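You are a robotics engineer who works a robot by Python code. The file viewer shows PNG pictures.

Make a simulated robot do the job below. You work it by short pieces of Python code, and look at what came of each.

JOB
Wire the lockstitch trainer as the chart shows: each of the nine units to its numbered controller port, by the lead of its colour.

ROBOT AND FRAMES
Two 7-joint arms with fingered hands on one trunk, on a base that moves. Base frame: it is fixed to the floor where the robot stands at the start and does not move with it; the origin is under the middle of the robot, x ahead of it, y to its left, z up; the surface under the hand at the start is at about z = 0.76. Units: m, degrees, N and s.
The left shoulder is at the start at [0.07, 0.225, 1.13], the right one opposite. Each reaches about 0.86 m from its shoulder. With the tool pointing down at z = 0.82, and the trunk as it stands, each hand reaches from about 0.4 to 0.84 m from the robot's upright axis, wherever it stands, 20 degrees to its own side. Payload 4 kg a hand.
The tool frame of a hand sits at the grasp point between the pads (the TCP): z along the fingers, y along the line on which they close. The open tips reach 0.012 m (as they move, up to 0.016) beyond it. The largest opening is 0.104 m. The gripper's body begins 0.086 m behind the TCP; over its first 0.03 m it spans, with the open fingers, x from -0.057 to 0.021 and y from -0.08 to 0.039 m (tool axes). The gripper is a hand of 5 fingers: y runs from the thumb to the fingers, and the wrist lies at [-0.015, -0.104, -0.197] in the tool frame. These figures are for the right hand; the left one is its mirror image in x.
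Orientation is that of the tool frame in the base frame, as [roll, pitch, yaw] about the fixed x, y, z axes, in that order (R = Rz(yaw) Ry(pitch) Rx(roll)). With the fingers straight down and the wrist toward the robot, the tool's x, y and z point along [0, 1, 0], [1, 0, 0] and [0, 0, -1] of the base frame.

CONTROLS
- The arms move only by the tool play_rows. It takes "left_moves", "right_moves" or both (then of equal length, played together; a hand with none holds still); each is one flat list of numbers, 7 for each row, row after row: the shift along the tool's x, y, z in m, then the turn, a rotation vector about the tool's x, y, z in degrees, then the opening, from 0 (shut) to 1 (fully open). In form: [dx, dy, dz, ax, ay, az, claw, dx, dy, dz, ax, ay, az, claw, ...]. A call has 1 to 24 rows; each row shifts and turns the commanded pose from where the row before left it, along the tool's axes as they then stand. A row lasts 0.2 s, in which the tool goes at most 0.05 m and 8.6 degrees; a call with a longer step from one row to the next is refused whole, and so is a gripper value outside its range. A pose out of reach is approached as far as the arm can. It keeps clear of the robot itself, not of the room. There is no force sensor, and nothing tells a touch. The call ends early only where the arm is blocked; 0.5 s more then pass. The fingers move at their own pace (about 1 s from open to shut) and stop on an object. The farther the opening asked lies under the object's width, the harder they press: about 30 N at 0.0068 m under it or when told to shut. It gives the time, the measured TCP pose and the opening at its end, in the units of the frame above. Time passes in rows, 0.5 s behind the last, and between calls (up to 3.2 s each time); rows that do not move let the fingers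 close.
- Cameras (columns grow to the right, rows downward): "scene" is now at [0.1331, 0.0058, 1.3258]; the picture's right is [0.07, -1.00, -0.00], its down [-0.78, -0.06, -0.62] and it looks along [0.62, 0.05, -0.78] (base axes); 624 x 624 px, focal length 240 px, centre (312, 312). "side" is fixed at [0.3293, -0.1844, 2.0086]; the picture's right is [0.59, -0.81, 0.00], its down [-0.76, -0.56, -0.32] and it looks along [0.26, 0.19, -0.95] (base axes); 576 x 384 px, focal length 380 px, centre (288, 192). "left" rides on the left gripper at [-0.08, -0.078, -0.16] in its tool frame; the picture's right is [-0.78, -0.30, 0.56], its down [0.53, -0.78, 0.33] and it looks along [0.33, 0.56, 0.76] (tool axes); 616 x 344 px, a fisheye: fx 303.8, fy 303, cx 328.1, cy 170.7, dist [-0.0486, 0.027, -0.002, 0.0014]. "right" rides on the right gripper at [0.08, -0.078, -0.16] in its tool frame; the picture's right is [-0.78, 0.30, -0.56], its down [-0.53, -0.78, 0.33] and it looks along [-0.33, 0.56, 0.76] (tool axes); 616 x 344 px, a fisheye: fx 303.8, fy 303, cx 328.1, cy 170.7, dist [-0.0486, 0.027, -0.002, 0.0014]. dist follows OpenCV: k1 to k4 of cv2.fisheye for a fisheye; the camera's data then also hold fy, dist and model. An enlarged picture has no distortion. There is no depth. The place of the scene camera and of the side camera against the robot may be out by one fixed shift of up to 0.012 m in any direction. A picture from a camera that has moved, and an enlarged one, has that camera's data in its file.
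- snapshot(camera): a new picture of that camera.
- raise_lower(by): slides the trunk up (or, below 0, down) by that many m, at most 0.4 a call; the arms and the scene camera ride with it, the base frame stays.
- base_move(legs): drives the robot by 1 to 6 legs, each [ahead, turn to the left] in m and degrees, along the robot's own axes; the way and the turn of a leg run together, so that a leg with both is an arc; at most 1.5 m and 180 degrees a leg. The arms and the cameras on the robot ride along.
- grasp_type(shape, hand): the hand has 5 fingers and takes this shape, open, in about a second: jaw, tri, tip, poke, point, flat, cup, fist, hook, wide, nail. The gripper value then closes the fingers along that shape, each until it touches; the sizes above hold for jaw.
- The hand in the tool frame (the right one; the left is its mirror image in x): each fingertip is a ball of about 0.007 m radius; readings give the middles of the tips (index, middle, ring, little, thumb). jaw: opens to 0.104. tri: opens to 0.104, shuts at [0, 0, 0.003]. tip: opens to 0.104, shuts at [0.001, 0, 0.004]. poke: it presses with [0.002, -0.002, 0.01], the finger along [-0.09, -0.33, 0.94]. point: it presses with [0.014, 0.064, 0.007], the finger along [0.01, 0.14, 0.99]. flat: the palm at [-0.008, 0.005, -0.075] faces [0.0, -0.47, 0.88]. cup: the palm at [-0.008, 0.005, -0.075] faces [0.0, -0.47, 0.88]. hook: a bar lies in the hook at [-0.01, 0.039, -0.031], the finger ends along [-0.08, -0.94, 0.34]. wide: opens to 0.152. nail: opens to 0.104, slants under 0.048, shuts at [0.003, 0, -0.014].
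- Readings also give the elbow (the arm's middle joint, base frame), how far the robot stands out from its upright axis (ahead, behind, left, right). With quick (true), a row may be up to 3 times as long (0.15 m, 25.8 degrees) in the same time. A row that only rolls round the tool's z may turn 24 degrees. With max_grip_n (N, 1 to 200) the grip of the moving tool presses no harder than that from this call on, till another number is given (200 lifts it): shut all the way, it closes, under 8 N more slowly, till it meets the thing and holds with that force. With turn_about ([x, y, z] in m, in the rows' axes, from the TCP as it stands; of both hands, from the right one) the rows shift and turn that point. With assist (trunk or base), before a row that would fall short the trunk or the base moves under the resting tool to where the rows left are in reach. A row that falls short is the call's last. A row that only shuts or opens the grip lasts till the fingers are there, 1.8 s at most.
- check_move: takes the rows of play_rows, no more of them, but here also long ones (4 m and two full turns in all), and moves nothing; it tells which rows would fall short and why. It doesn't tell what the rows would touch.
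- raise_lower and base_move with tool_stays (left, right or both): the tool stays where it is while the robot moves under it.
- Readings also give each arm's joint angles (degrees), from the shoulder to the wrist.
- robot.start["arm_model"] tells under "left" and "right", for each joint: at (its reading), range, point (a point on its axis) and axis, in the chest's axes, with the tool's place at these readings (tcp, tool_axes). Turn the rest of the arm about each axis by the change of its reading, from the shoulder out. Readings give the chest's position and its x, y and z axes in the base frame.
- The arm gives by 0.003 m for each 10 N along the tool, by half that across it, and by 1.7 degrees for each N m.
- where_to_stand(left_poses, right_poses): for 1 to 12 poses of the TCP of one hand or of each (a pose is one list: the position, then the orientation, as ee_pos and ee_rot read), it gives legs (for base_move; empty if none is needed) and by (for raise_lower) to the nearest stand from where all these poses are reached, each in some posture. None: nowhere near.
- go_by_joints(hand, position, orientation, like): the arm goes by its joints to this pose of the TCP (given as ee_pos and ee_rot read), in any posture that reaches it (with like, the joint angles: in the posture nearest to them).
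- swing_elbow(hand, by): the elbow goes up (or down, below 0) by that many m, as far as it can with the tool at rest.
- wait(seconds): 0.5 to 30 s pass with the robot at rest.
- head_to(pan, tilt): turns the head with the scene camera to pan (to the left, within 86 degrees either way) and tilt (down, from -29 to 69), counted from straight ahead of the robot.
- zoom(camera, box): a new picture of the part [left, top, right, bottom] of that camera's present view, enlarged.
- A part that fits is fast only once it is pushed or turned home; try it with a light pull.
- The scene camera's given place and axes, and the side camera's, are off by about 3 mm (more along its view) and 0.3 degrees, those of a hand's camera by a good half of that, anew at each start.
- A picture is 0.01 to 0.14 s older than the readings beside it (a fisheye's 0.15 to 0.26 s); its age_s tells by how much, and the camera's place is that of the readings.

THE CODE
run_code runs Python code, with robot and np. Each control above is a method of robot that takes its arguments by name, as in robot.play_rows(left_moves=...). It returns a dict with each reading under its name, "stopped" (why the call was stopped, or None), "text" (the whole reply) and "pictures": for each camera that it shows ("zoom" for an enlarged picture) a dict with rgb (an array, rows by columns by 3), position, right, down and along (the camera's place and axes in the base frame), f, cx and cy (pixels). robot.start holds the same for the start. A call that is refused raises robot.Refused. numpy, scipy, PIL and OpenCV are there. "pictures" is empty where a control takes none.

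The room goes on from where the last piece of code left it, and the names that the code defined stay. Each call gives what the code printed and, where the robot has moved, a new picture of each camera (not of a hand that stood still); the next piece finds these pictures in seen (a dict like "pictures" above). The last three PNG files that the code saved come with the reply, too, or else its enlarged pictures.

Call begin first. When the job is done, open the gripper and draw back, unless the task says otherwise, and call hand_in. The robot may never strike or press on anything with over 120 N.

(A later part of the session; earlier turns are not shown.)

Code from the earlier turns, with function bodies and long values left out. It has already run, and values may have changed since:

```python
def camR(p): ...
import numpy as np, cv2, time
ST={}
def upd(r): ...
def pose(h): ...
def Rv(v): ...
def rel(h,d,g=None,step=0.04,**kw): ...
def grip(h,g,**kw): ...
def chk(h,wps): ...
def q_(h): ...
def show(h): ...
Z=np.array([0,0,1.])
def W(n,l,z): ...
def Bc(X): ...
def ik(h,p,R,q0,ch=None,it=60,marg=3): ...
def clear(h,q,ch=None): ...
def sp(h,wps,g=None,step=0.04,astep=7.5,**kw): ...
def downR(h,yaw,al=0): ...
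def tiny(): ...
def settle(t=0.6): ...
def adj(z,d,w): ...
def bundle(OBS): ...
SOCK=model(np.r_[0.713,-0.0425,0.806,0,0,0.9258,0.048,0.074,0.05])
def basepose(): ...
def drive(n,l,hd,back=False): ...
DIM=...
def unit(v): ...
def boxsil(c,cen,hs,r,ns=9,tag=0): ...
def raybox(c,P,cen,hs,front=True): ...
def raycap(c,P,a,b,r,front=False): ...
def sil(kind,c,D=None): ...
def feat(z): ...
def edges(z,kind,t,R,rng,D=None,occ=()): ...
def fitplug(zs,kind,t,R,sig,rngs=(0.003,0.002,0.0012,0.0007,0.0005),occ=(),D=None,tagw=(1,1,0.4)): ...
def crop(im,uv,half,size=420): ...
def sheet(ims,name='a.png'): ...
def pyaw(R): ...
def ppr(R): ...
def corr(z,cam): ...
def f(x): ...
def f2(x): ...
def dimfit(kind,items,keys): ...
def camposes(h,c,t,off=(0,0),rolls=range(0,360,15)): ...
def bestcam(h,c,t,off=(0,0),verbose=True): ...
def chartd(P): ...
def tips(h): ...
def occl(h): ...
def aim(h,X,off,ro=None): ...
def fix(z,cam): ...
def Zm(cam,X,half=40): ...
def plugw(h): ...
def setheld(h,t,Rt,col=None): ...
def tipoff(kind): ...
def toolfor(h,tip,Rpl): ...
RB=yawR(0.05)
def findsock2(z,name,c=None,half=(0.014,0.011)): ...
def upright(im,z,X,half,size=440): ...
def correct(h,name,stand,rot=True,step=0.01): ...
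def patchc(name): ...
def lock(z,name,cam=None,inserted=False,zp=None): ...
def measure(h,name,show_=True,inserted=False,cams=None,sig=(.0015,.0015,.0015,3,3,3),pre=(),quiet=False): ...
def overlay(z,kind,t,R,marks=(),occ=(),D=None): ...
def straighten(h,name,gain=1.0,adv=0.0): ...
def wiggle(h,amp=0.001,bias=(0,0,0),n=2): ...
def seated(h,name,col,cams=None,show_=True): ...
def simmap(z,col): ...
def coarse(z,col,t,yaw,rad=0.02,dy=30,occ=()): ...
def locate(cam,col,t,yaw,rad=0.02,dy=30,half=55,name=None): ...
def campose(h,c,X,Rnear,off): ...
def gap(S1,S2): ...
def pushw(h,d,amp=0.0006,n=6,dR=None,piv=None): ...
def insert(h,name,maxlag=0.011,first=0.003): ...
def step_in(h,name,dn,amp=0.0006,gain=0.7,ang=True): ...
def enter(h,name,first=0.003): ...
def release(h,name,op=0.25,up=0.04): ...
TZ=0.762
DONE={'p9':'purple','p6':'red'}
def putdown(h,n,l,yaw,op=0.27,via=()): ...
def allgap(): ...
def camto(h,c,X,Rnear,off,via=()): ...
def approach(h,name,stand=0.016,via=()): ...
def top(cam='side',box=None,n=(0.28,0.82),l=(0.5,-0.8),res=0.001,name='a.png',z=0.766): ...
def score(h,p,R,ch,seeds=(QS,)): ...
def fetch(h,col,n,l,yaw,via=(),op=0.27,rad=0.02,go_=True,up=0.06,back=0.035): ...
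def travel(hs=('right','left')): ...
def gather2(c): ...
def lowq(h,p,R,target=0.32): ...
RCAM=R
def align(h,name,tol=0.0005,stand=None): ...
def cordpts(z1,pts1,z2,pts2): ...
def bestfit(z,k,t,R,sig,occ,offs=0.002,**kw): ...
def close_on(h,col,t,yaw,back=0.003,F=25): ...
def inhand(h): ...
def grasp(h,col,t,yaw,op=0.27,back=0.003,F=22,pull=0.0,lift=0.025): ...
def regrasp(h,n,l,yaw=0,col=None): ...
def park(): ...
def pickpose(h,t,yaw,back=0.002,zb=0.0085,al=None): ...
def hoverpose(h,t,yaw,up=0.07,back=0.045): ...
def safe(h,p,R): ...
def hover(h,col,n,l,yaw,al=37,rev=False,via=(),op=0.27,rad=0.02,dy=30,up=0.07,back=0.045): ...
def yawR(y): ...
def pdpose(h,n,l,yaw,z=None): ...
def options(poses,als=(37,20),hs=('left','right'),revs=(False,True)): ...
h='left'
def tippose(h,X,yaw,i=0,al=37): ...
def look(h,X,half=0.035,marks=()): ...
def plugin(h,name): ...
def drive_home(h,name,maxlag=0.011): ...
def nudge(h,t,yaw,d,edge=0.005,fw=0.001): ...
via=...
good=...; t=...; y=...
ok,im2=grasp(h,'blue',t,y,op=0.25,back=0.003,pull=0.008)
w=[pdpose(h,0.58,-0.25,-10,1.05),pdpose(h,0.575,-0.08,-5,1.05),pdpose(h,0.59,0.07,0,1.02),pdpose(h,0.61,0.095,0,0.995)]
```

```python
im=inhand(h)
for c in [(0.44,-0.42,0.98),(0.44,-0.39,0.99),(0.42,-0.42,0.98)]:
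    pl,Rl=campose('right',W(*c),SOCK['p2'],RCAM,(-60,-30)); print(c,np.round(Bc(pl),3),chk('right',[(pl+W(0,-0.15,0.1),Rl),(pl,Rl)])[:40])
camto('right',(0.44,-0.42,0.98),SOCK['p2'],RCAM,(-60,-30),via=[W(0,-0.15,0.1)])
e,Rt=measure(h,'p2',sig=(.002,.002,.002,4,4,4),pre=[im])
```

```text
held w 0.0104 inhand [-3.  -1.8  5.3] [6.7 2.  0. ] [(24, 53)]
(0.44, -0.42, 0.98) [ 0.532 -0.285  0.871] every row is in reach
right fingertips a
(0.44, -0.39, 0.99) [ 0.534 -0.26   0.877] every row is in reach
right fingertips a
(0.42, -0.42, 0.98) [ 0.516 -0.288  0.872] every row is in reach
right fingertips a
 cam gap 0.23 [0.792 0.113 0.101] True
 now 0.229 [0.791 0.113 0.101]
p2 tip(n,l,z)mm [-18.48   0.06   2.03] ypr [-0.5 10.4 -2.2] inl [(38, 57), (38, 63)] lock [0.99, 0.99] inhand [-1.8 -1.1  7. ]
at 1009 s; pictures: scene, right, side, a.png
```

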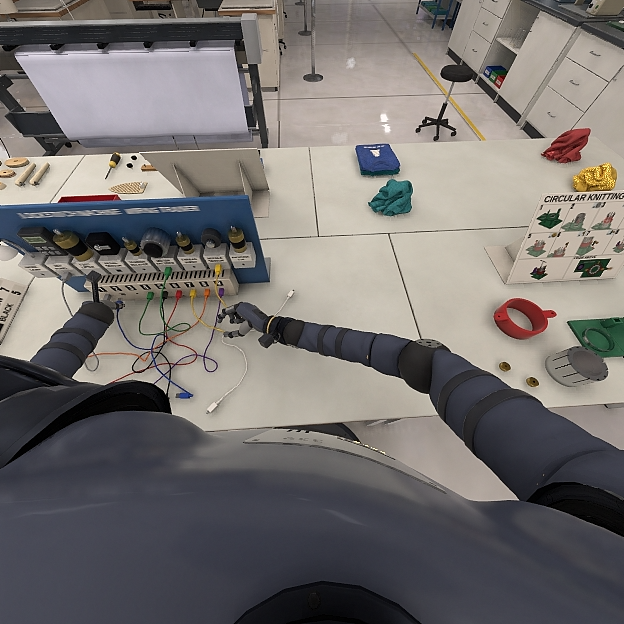

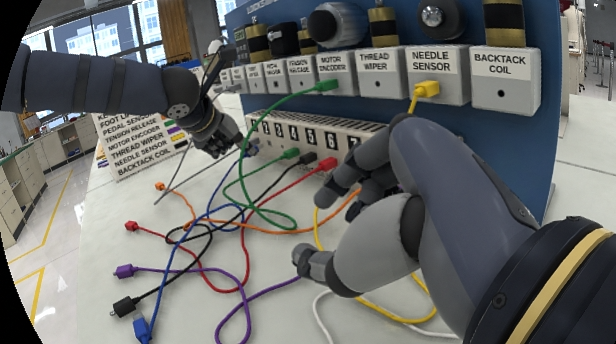

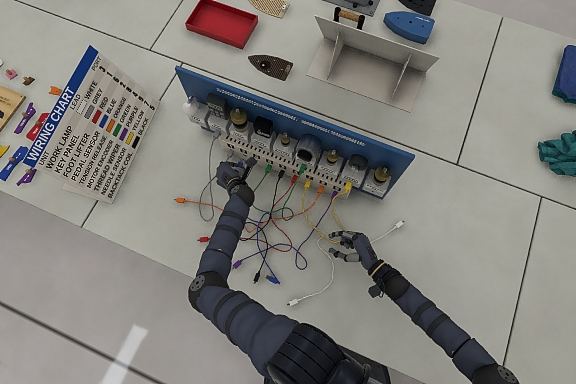

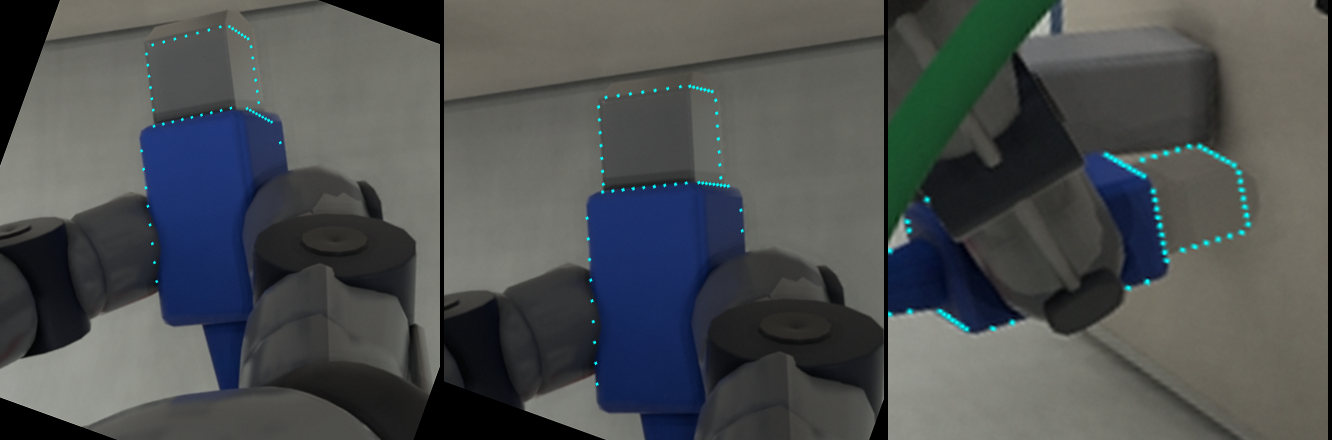

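```python
print(regrasp(h,0.62,0.08,0)); show(h)
```

```text
locate blue score 0.2 [0.6189 0.0997 0.7682] [-22.   -0.1   0. ] [(8, 80)]
stop after locate
(False, array([0.5802, 0.2374, 0.7682]), np.float64(-22.04557887784702))
left pos [0.5379, 0.209, 0.8426] rot [-179.9, 37.1, -166.9] w 0.0269 q [-39.6, 42.5, 23.8, 91.3, -2.8, -45.8, 132.6] elb [0.1632, -0.0115, 1.114] chest [0.2091, -0.4683, 1.3104]
at 1016 s; pictures: scene, left, side, a.png
```

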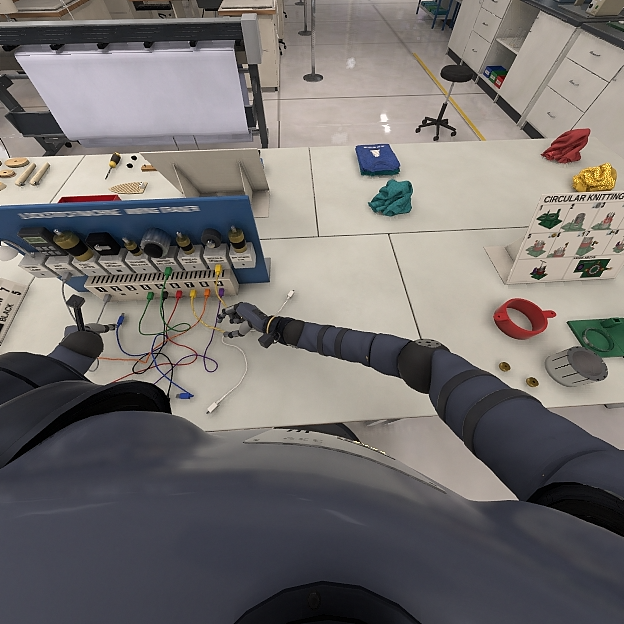

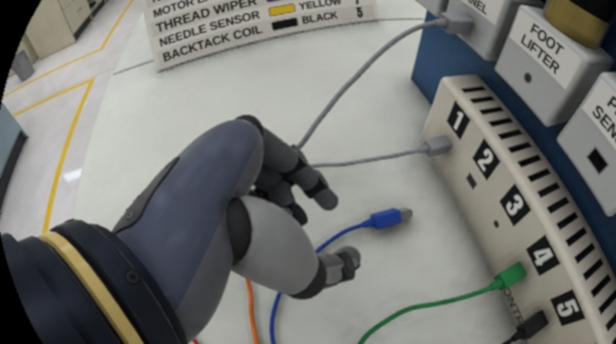

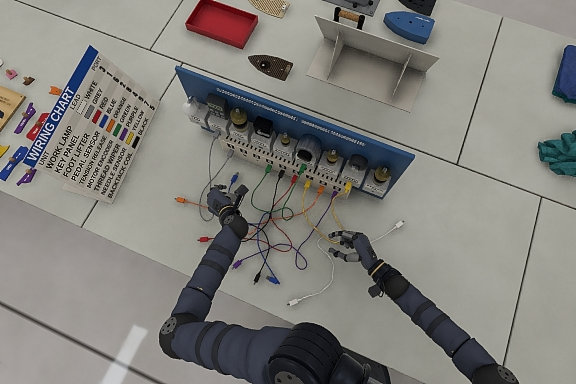

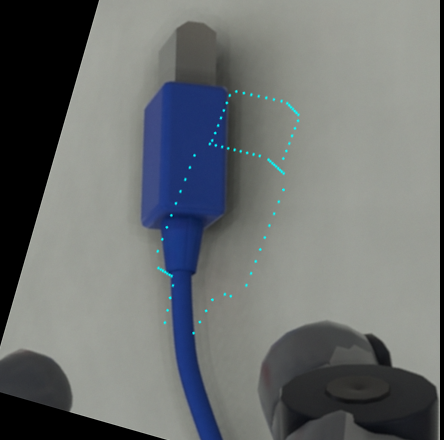

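```python
t0=W(0.632,0.107,TZ+0.008)
zl=Zm('left',t0,45); zr=Zm('right',t0,30); best=[]
for ro in range(-80,91,20):
    for dl in (-0.003,0,0.003):
        for dn in (-0.003,0,0.003):
            r_=fitplug([zl],'F',t0+W(dn,dl,0),yawR(0)@Rv([ro,0,0]),[.003,.003,.0007,10,3,6],occ=occl('left'))
            best.append((r_[2][0][0],ro,r_))
best.sort(key=lambda x:-x[0])
for s,ro,r_ in best[:5]: print(s,ro,np.round(Bc(r_[0]),4),ppr(r_[1]),r_[2])
tb,Rb,_=best[0][2]
sheet([upright(overlay(z,'F',tb,Rb),z,tb,0.03*z['f']/(camR(z)[:,2]@(tb-z['position']))) for z in (zl,zr)])
top('side',n=(0.28,0.80),l=(0.3,-0.3),res=0.0007,name='b.png');
```

```text
62 -20 [0.6318 0.1063 0.7703] [ -1.2   0.3 -48.8] [(62, 76)]
61 -60 [0.6318 0.1062 0.7705] [ -1.2   0.2 -49.3] [(61, 76)]
61 -60 [0.6318 0.1062 0.7704] [ -1.2   0.3 -49.1] [(61, 76)]
61 -60 [0.6319 0.1063 0.7703] [ -1.3   0.5 -49.2] [(61, 76)]
61 -60 [0.6318 0.1063 0.7703] [ -1.1   0.4 -49.1] [(61, 76)]
at 1016 s; pictures: a.png, b.png
```

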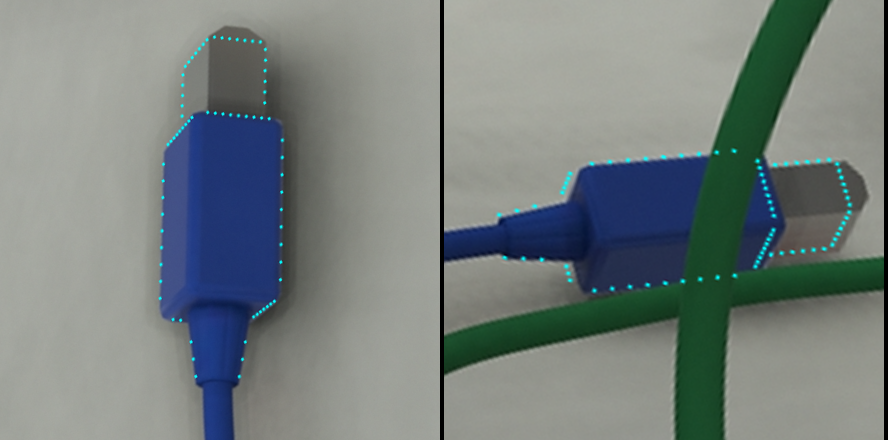

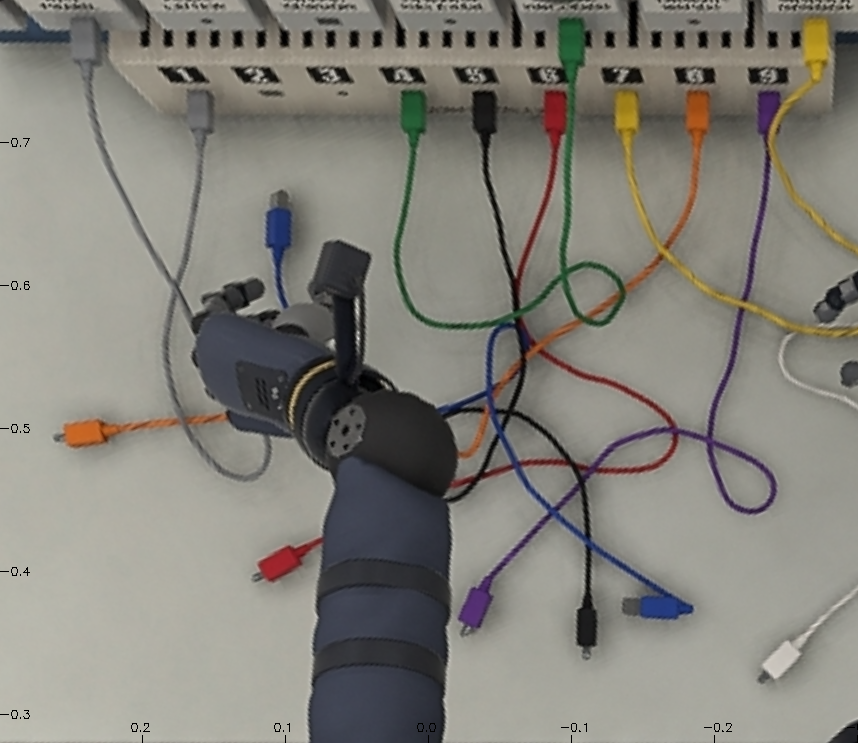

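```python
Ry=yawR(-1.2); c=np.array([tb[0],tb[1],TZ])
a=c+0.018*Ry[:,1]+[0,0,0.0165]; b=c+0.002*Ry[:,1]+[0,0,0.016]; d=c-0.002*Ry[:,1]+[0,0,0.0158]
safe(h,*tippose(h,d,-1.2))
sp(h,[tippose(h,a+[0,0,0.03],-1.2),tippose(h,a,-1.2)],step=0.015); settle(); i0=look(h,c+[0,0,0.008])
sp(h,[tippose(h,b,-1.2),tippose(h,d,-1.2)],step=0.003); settle(); i1=look(h,c+[0,0,0.008])
sheet([i0,i1])
```

```text
at 1021 s; pictures: scene, left, side, a.png
```

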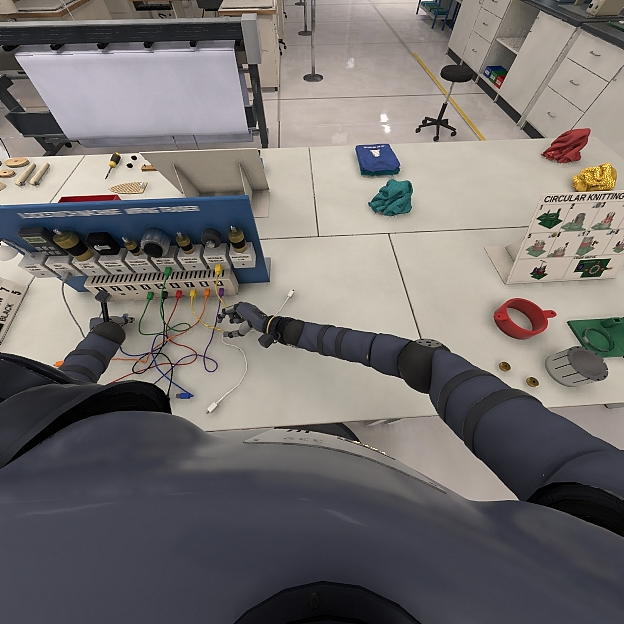

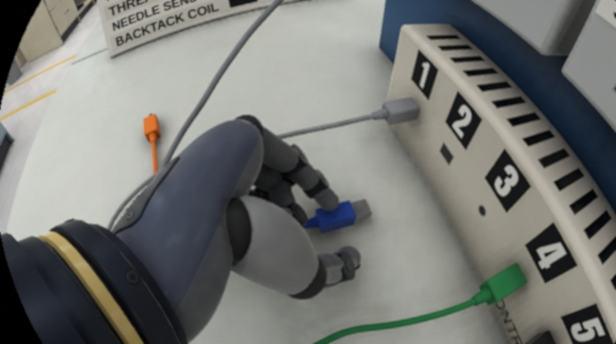

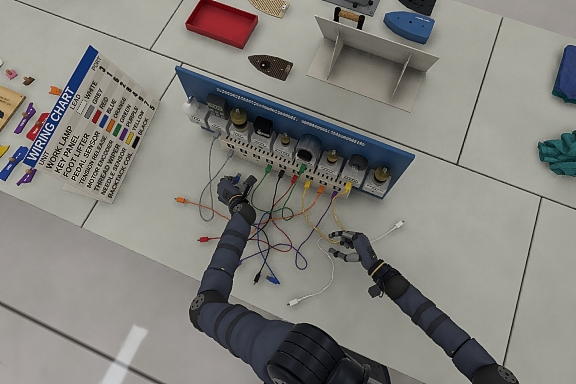

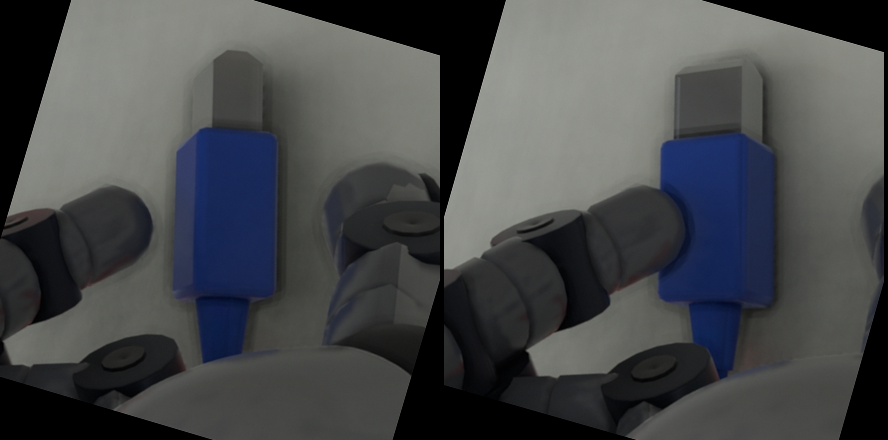

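```python
settle(1.0); rel(h,[0,0,0.012],step=0.003)
b=Bc(c-0.008*Ry[:,1])
t,y,im,good=hover(h,'blue',b[0],b[1],-1,al=37,rad=0.012,dy=15); print(good,y)
```

```text
locate blue score 0.86 [0.6344 0.1053 0.7682] [-2.4  0.1  0.3] [(27, 79)]
False -2.3812465109292305
at 1024 s; pictures: scene, left, side, a.png
```

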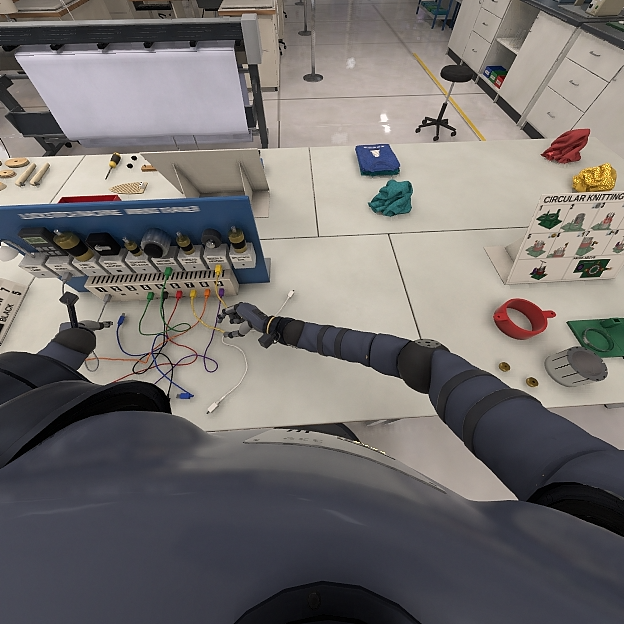

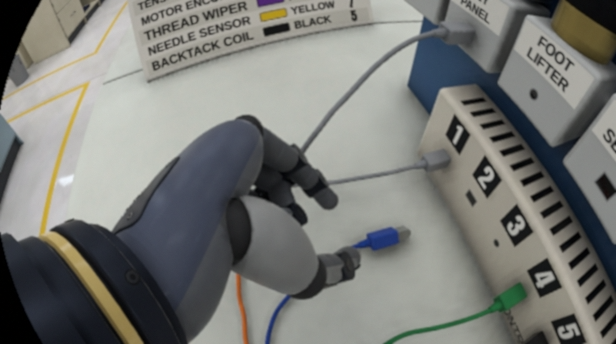

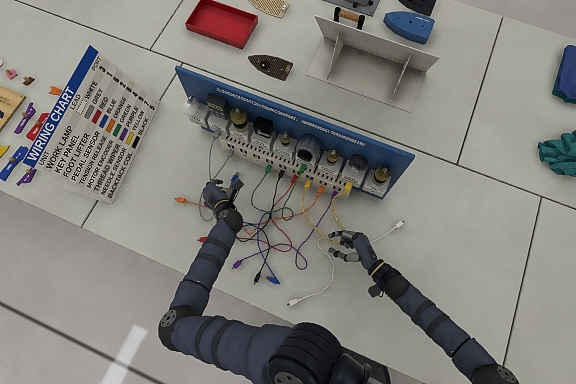

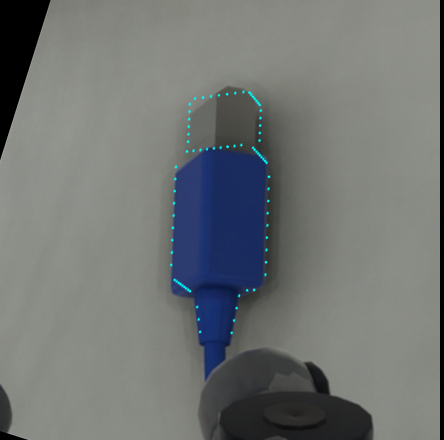

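```python
def fitroll(h,t0,yaw,k='F',rolls=range(-80,91,20),half=45):
    z=Zm(h,t0,half); best=[]
    for ro in rolls:
        a=np.radians(ro); zc=TZ+0.5*(DIM[k]['W']*abs(np.sin(a))+DIM[k]['H']*abs(np.cos(a)))-0.0008*abs(np.sin(2*a))
        for dl in (-0.003,0,0.003):
            for dn in (-0.002,0.002):
                tt=np.array([t0[0],t0[1],zc])+W(dn,dl,0)
                r_=fitplug([z],k,tt,Rv([0,0,yaw])@RB@Rv([ro,0,0]),[.003,.003,.0005,10,2,6],occ=occl(h)); best.append((r_[2][0][0],r_))
    best.sort(key=lambda x:-x[0]); tb,Rb,q=best[0][1]; print('fitroll',np.round(Bc(tb),4),ppr(Rb),q)
    return tb,Rb,upright(overlay(z,k,tb,Rb,occ=occl(h)),z,tb,0.03*z['f']/(camR(z)[:,2]@(tb-z['position'])))
tb,Rb,im=fitroll(h,t,-2,rolls=(-50,-40,-30,-20)); sheet([im])
def rollpose(h,c,yaw,ro,al=37):
    R=Rv(ro*yawR(yaw)[:,0])@downR(h,yaw,al); return np.array(c)-R@np.array([0.001*(1 if h=='right' else -1),0,0.0034]),R
p,R=rollpose(h,tb+[0,0,0.002],-2,-22); q,ok=ik(h,p,R,q_(h)); print(ok,np.round(q),np.round(clear(h,q),3)); print(chk(h,[(p,R)]))
```

```text
fitroll [0.6323 0.1048 0.7711] [ -2.    0.3 -46.5] [(62, 75)]
True [-18.  60.  -8.  56.  53. -19. 111.] [0.311 0.082 0.008]
every row is in reach
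left fingertips at the last pose, as now bent (base frame): [[0.587, 0.264, 0.764], [0.552, 0.246, 0.807], [0.535, 0.239, 0.806], [0.523, 0.235, 0.805], [0.594, 0.224, 0.782]]
at 1024 s; pictures: scene, side, a.png
```

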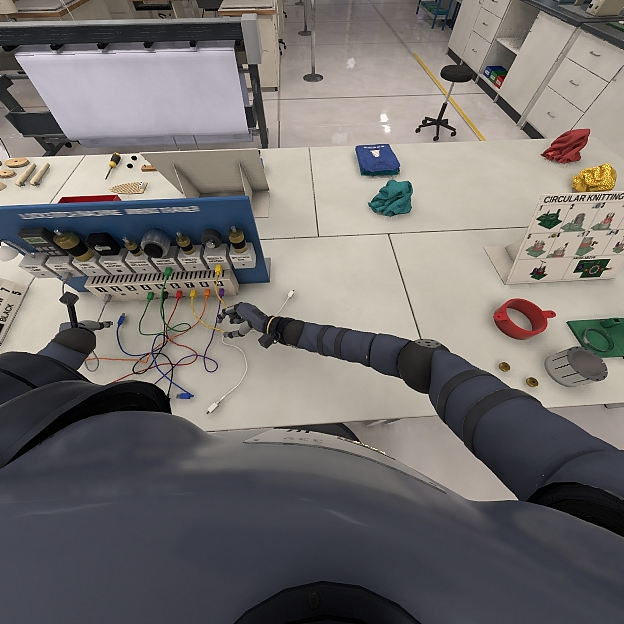

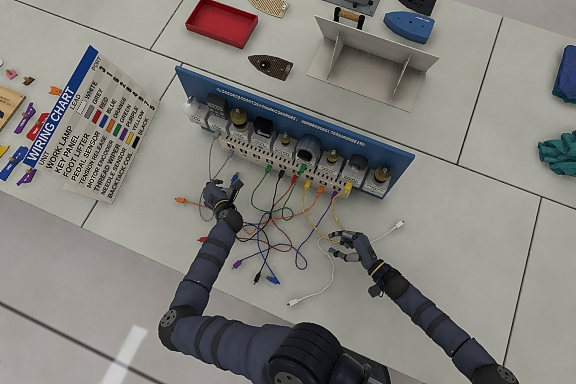

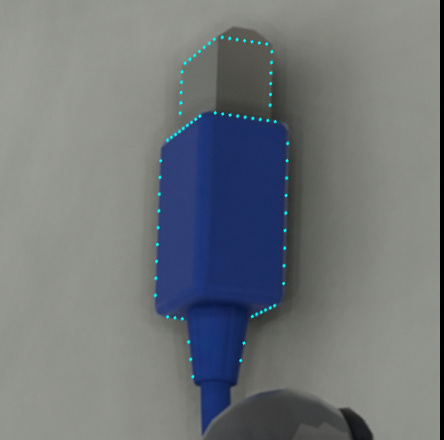

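```python
yw=-2; Ry=yawR(yw); c=np.array([tb[0],tb[1],TZ])-0.002*Ry[:,0]
up=Rv(-28*Ry[:,0])@Z
c0=c+0.0029*Ry[:,1]+[0,0,0.0132]
print(chk(h,[rollpose(h,c0+0.04*up,yw,-28),rollpose(h,c0,yw,-28)]))
sp(h,[rollpose(h,c0+0.045*up,yw,-28),rollpose(h,c0+0.018*up,yw,-28)],g=0.18,step=0.02,astep=5); settle(); show(h); print(ST['left_fingertips'])
tb2,Rb2,im=fitroll(h,tb,-2,rolls=(-46,)); print(np.round((tb2-tb)@Ry*1000,1)); sheet([im])
```

```text
every row is in reach
left fingertips at the last pose, as now bent (base frame): [[0.584, 0.265, 0.764], [0.549, 0.252, 0.808], [0.531, 0.245, 0.807], [0.52, 0.24, 0.806], [0.591, 0.228, 0.786]]
left pos [0.5841, 0.2564, 0.7938] rot [-146.8, 32.2, -149.3] w 0.0191 q [-20.3, 62.3, -3.6, 53.8, 78.1, -22.3, 89.5] elb [0.2678, 0.046, 1.1588] chest [0.2093, -0.4679, 1.3088]
[[-0.0008, 0.0155, 0.0042], [0.0093, -0.0044, -0.0472], [0.0253, -0.0077, -0.0554], [0.0359, -0.0082, -0.0612], [0.0001, -0.0166, 0.003]]
fitroll [0.6318 0.108  0.7708] [ -1.3  -0.4 -52.2] [(35, 53)]
[-0.6  3.1 -0.2]
at 1027 s; pictures: scene, left, side, a.png
```

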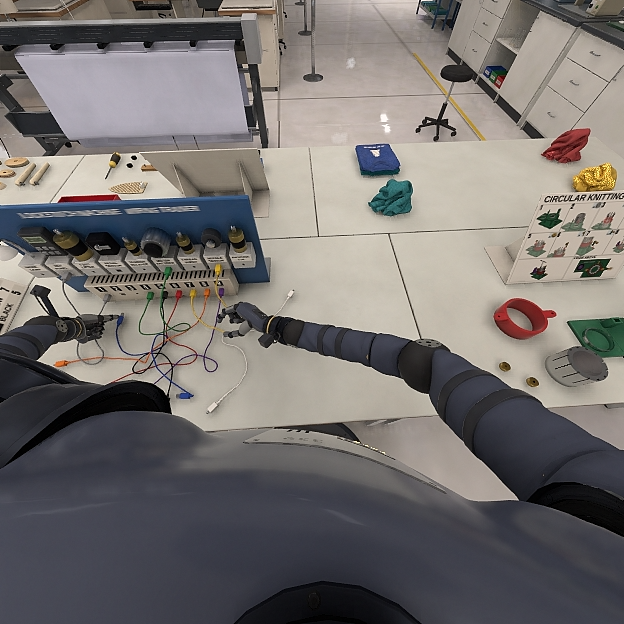

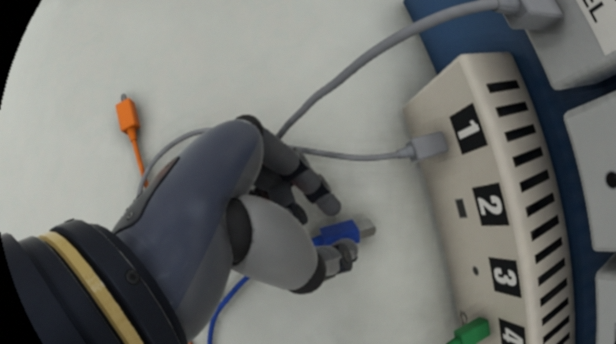

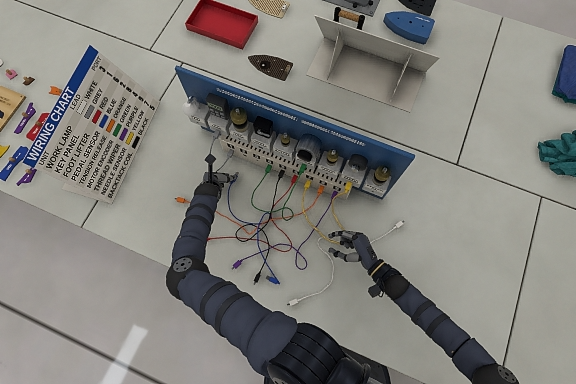

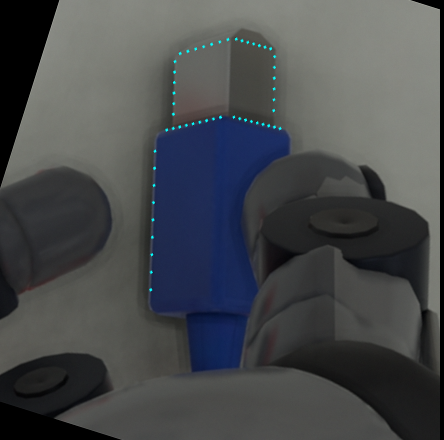

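```python
c=np.array([tb2[0],tb2[1],TZ])-0.002*Ry[:,0]; c0=c+0.0025*Ry[:,1]+[0,0,0.0135]
sp(h,[rollpose(h,c0+0.012*up,yw,-28),rollpose(h,c0,yw,-28)],step=0.004); settle()
i0=look(h,tb2,0.03)
grip(h,0.0,max_grip_n=2); settle(1.0)
p,R=pose(h); ft=np.array(ST['left_fingertips']); print('tips',[np.round((p+R@ft[i]-c)@Ry*1000,1) for i in (0,4)],ST['left_grip_width'])
tb3,Rb3,im=fitroll(h,tb2,-2,rolls=(-50,-40,-30)); print(np.round((tb3-c)@Ry*1000,1)); sheet([i0,im])
```

```text
tips [array([ 0.8, 11.5,  7.7]), array([ -0.3, -11.2,  20.3])] 0.0083
fitroll [0.6328 0.1041 0.7709] [ -2.8   0.2 -42. ] [(37, 53)]
[ 3.1 -3.8  8.9]
at 1031 s; pictures: scene, left, side, a.png
```

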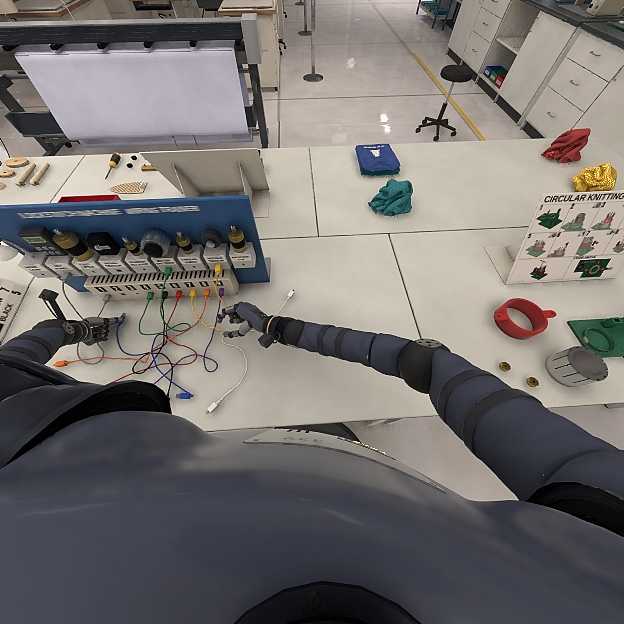

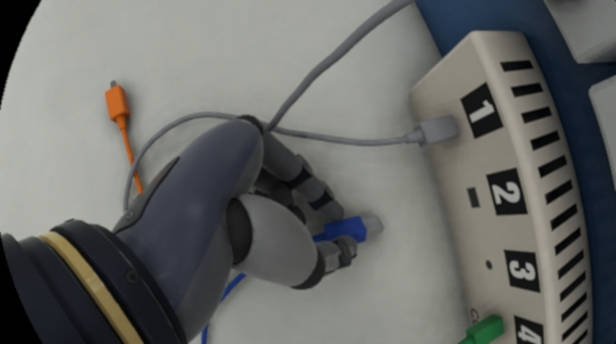

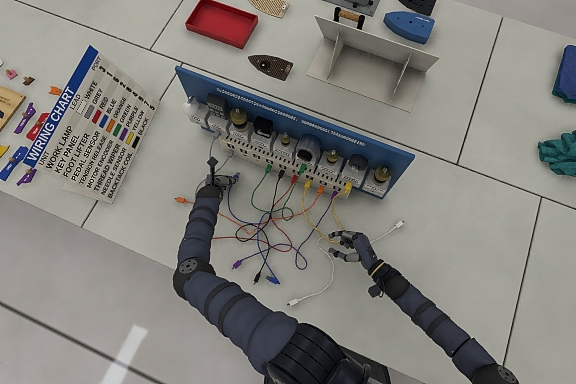

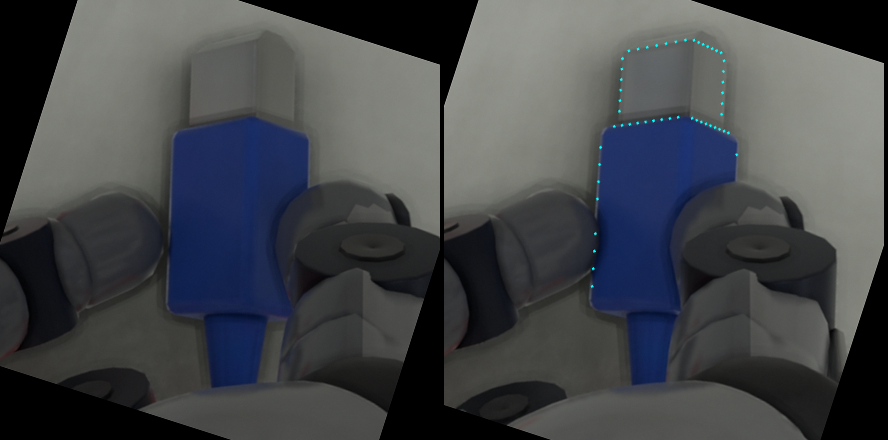

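```python
w=[]
for ro in (-21,-14,-7,0):
    f=1-ro/-28; w.append(rollpose(h,c+(0.0025-0.008*f)*Ry[:,1]+[0,0,0.0055+0.013*np.sin(np.radians(-ro))],yw,ro))
sp(h,w,step=0.003,astep=3); settle(1.0)
p,R=pose(h); ft=np.array(ST['left_fingertips']); print('tips',[np.round((p+R@ft[i]-c)@Ry*1000,1) for i in (0,4)],ST['left_grip_width'])
tb3,Rb3,im=fitroll(h,c+0.002*Ry[:,0]-0.007*Ry[:,1],-2,rolls=(-20,-10,0)); print(np.round((tb3-c)@Ry*1000,1)); sheet([im]); show(h)
```

```text
tips [array([1.4, 4.4, 6.2]), array([  0.4, -22. ,   8.1])] 0.0083
fitroll [0.6327 0.0977 0.7691] [-2.1 -1.  -1.6] [(50, 56)]
[  3.2 -10.2   7.1]
left pos [0.5881, 0.2408, 0.7715] rot [-179.6, 37.3, -168.6] w 0.0083 q [-18.3, 43.4, 10.4, 64.3, -6.7, -32.1, 132.2] elb [0.2428, -0.0144, 1.0777] chest [0.2086, -0.4682, 1.3083]
at 1035 s; pictures: scene, left, side, a.png
```

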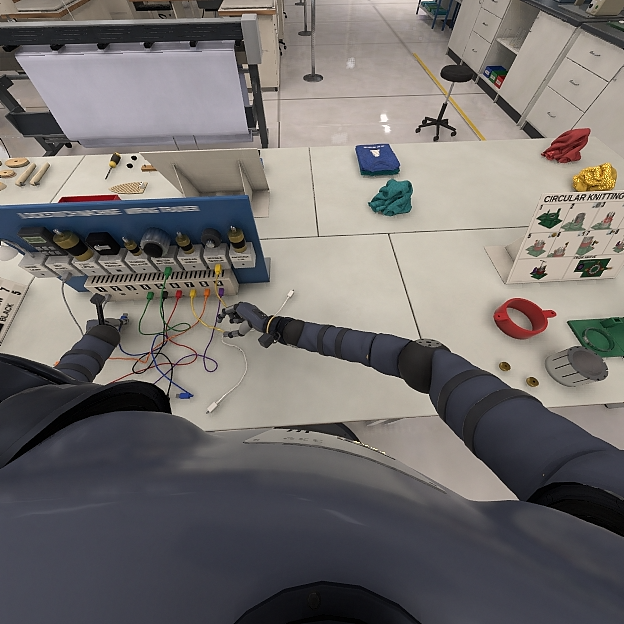

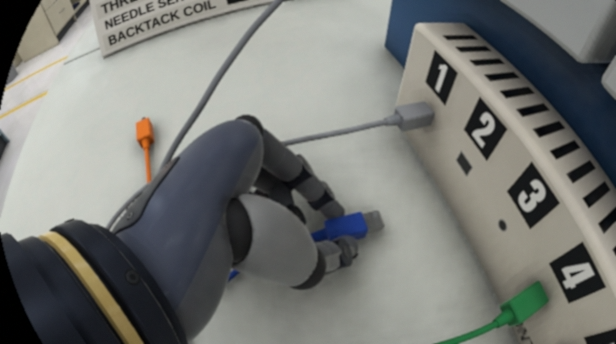

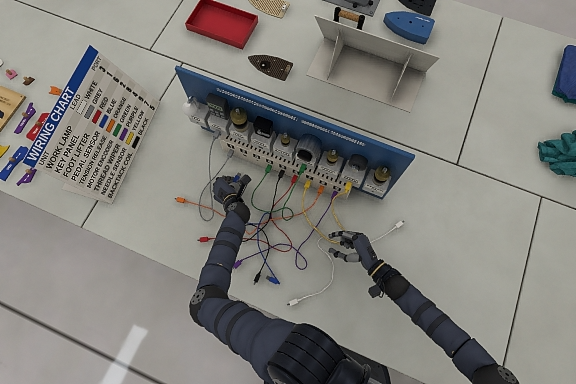

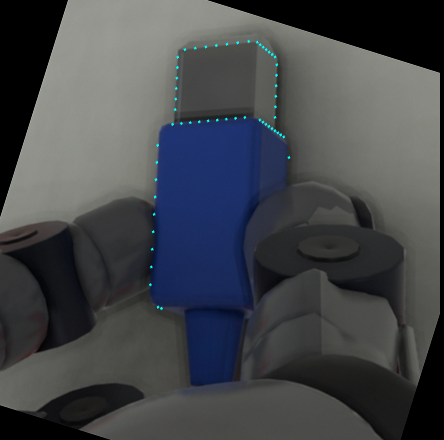

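```python
grip(h,0.0,max_grip_n=10); settle(); setheld(h,tb3,Rb3,'blue')
rel(h,[0,0,0.008],step=0.004); grip(h,0.0,max_grip_n=24); rel(h,[0,0,0.02],step=0.008); settle(); im=inhand(h); print(ST['left_fingertips'])
approach(h,'p2',0.018)
print(align(h,'p2',tol=0.0005)); show(h)
```

```text
held w 0.0063 inhand [-1.7 -4.   5.4] [-6.8 -2.5 -0.6] [(48, 59)]
[[-0.0008, 0.0098, 0.0038], [0.0077, -0.002, -0.0581], [0.025, -0.0031, -0.0653], [0.0368, -0.0047, -0.0701], [0.0016, -0.0135, 0.0035]]
left pos [0.6254, 0.2548, 0.8068] rot [180.0, 39.6, -161.7] w 0.0063 q [-11.5, 43.7, 10.9, 65.4, -7.1, -41.8, 132.8] elb [0.2736, -0.0137, 1.0711] chest [0.2088, -0.4685, 1.3082]
p2 tip(n,l,z)mm [-16.19   5.14  -2.38] ypr [1.6 2.2 1.2] inl [(23, 56), (45, 63)] lock [0.99, 0.99] inhand [-1.5 -2.7  7.4]
p2 tip(n,l,z)mm [-7.57 -0.95 -0.86] ypr [0.2 0.  0.6] inl [(29, 56), (43, 62)] lock [0.98, 0.96] inhand [-1.7 -2.8  7.3]
p2 tip(n,l,z)mm [-7.39  0.24  0.16] ypr [0.2 0.1 0.9] inl [(27, 56), (42, 64)] lock [0.97, 0.95] inhand [-1.1 -2.2  8.9]
True
left pos [0.6354, 0.2538, 0.8127] rot [-178.6, 37.4, -162.5] w 0.0063 q [-10.2, 46.5, 7.9, 64.9, -1.2, -42.4, 129.4] elb [0.2795, -0.005, 1.0859] chest [0.2094, -0.4685, 1.3085]
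at 1044 s; pictures: scene, left, side, a.png
```

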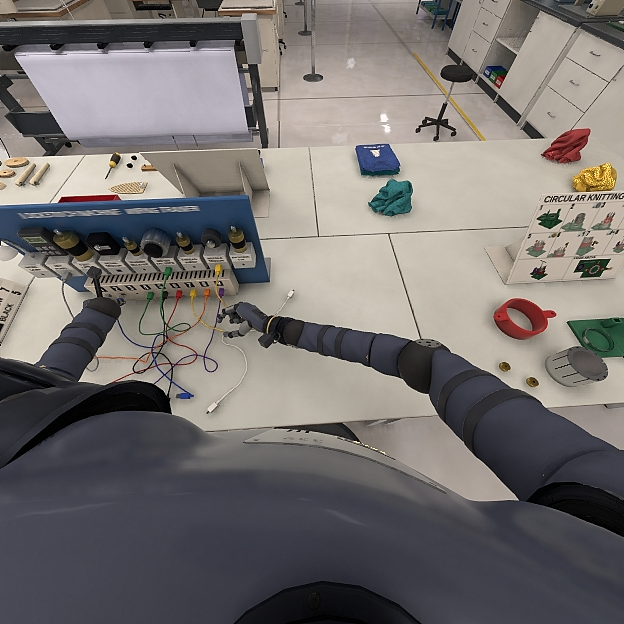

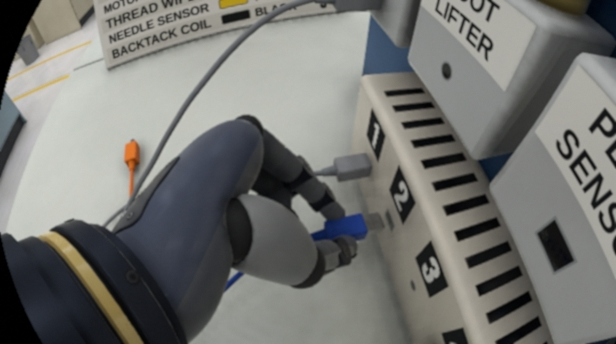

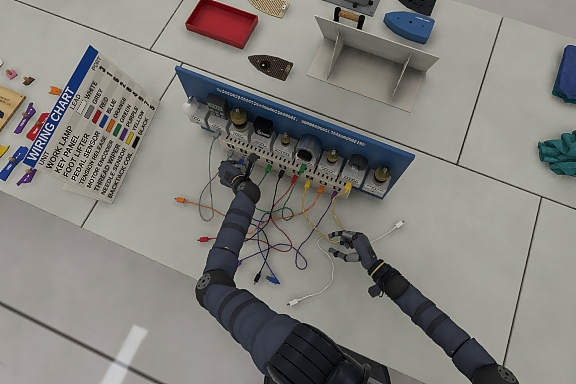

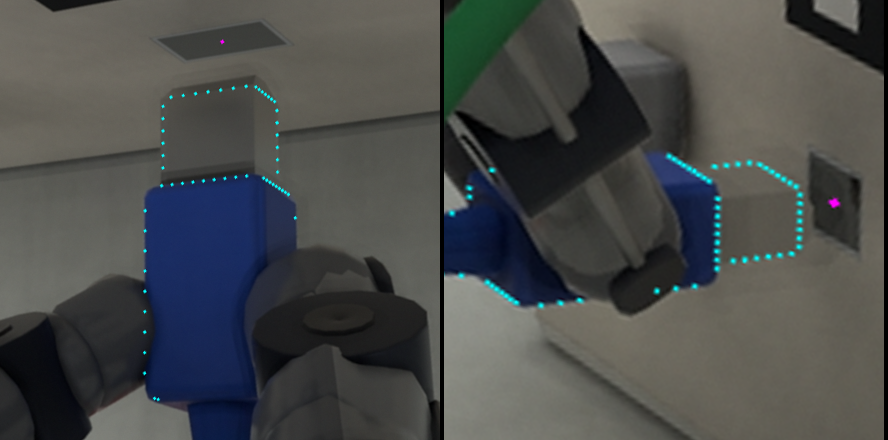

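```python
print(plugin(h,'p2'),DONE)
```

```text
p2 tip(n,l,z)mm [1.52 0.62 0.18] ypr [-0.4  0.5  1.9] inl [(33, 59), (46, 63)] lock [0.97, 0.99] inhand [-0.9 -1.9  9.1]
p2 tip(n,l,z)mm [5.08 0.15 0.21] ypr [ 0.1 -1.3  0.4] inl [(42, 57), (34, 59)] lock [0.96, 1.0] inhand [-0.5 -2.4  7.7]
   cmd 7.5 lag 2.4 [0.209, -0.4685, 1.3085]
p2 tip(n,l,z)mm [ 6.34 -0.02  0.33] ypr [-0.4 -0.2  1.2] inl [(38, 58), (35, 58)] lock [0.98, 0.99] inhand [-0.3 -2.6  6.3]
   cmd 12.5 lag 6.2 [0.2086, -0.4687, 1.3088]
p2 tip(n,l,z)mm [11.45  0.18  0.47] ypr [-0.4 -0.1  1.1] inl [(27, 58), (33, 57)] lock [0.95, 0.98] inhand [-0.3 -2.3  6.9]
   cmd 17.3 lag 5.9 [0.2086, -0.4688, 1.3088]
 spring [ 0.5 -0.5  1.4]
SEATED? p2 blue front(n,l,z)mm [-0.02 -0.09  0.22] [1.1 0.  0.2] [(61, 79), (50, 74)] [1.0, 0.99]
True {'p9': 'purple', 'p6': 'red', 'p8': 'orange', 'p1': 'grey', 'u2': 'grey', 'p5': 'black', 'p7': 'yellow', 'p4': 'green', 'u6': 'green', 'u8': 'yellow', 'p2': 'blue'}
at 1057 s; pictures: scene, left, side, a.png
```

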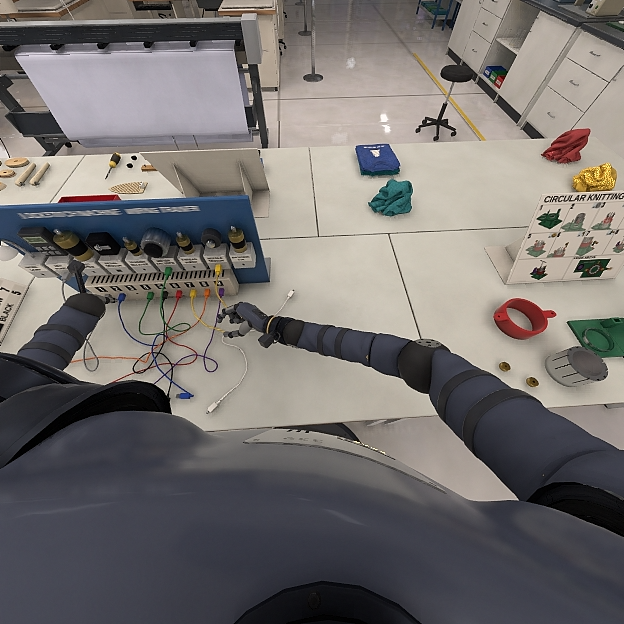

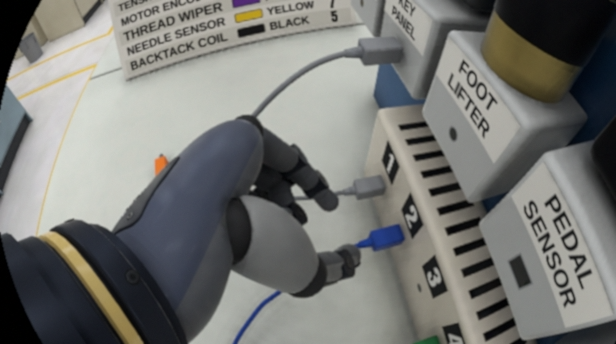

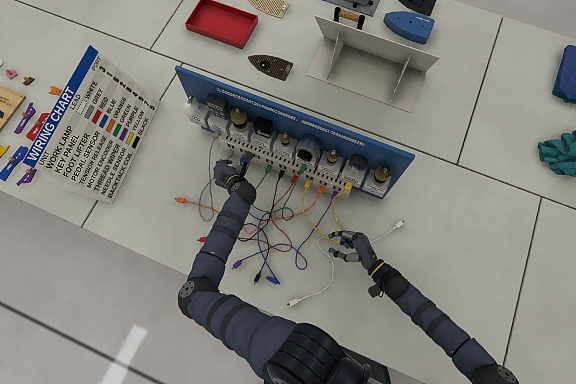

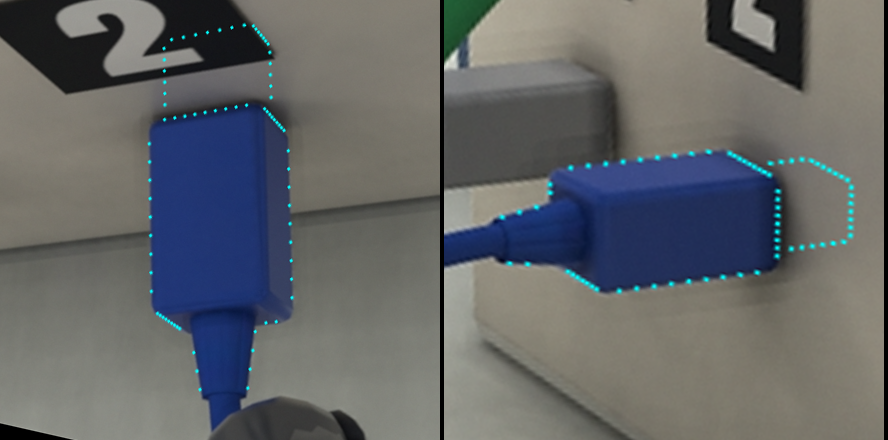

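```python
park()
t,y,im,good=hover(h,'white',0.7025,-0.4692,-36,al=37,rad=0.012,via=[(W(0.56,0.09,0.89),downR(h,0,37)),(W(0.50,-0.1,0.90),downR(h,-10,37)),(W(0.52,-0.38,0.89),downR(h,-25,37))]); print(good,y); show(h)
top('side',n=(0.28,0.80),l=(0.3,-0.6),res=0.0009,name='b.png');
```

```text
locate white score 0.42 [ 0.7013 -0.4698  0.7683] [-31.9  -0.4   0.1] [(63, 66)]
True -31.91560693964368
left pos [0.7488, -0.277, 0.8426] rot [-180.0, 37.0, 157.3] w 0.0287 q [-0.7, 11.3, -22.1, 100.2, -32.7, -67.4, 113.3] elb [0.3087, -0.1891, 0.9816] chest [0.2093, -0.4681, 1.309]
at 1066 s; pictures: scene, right, left, side, a.png, b.png
```

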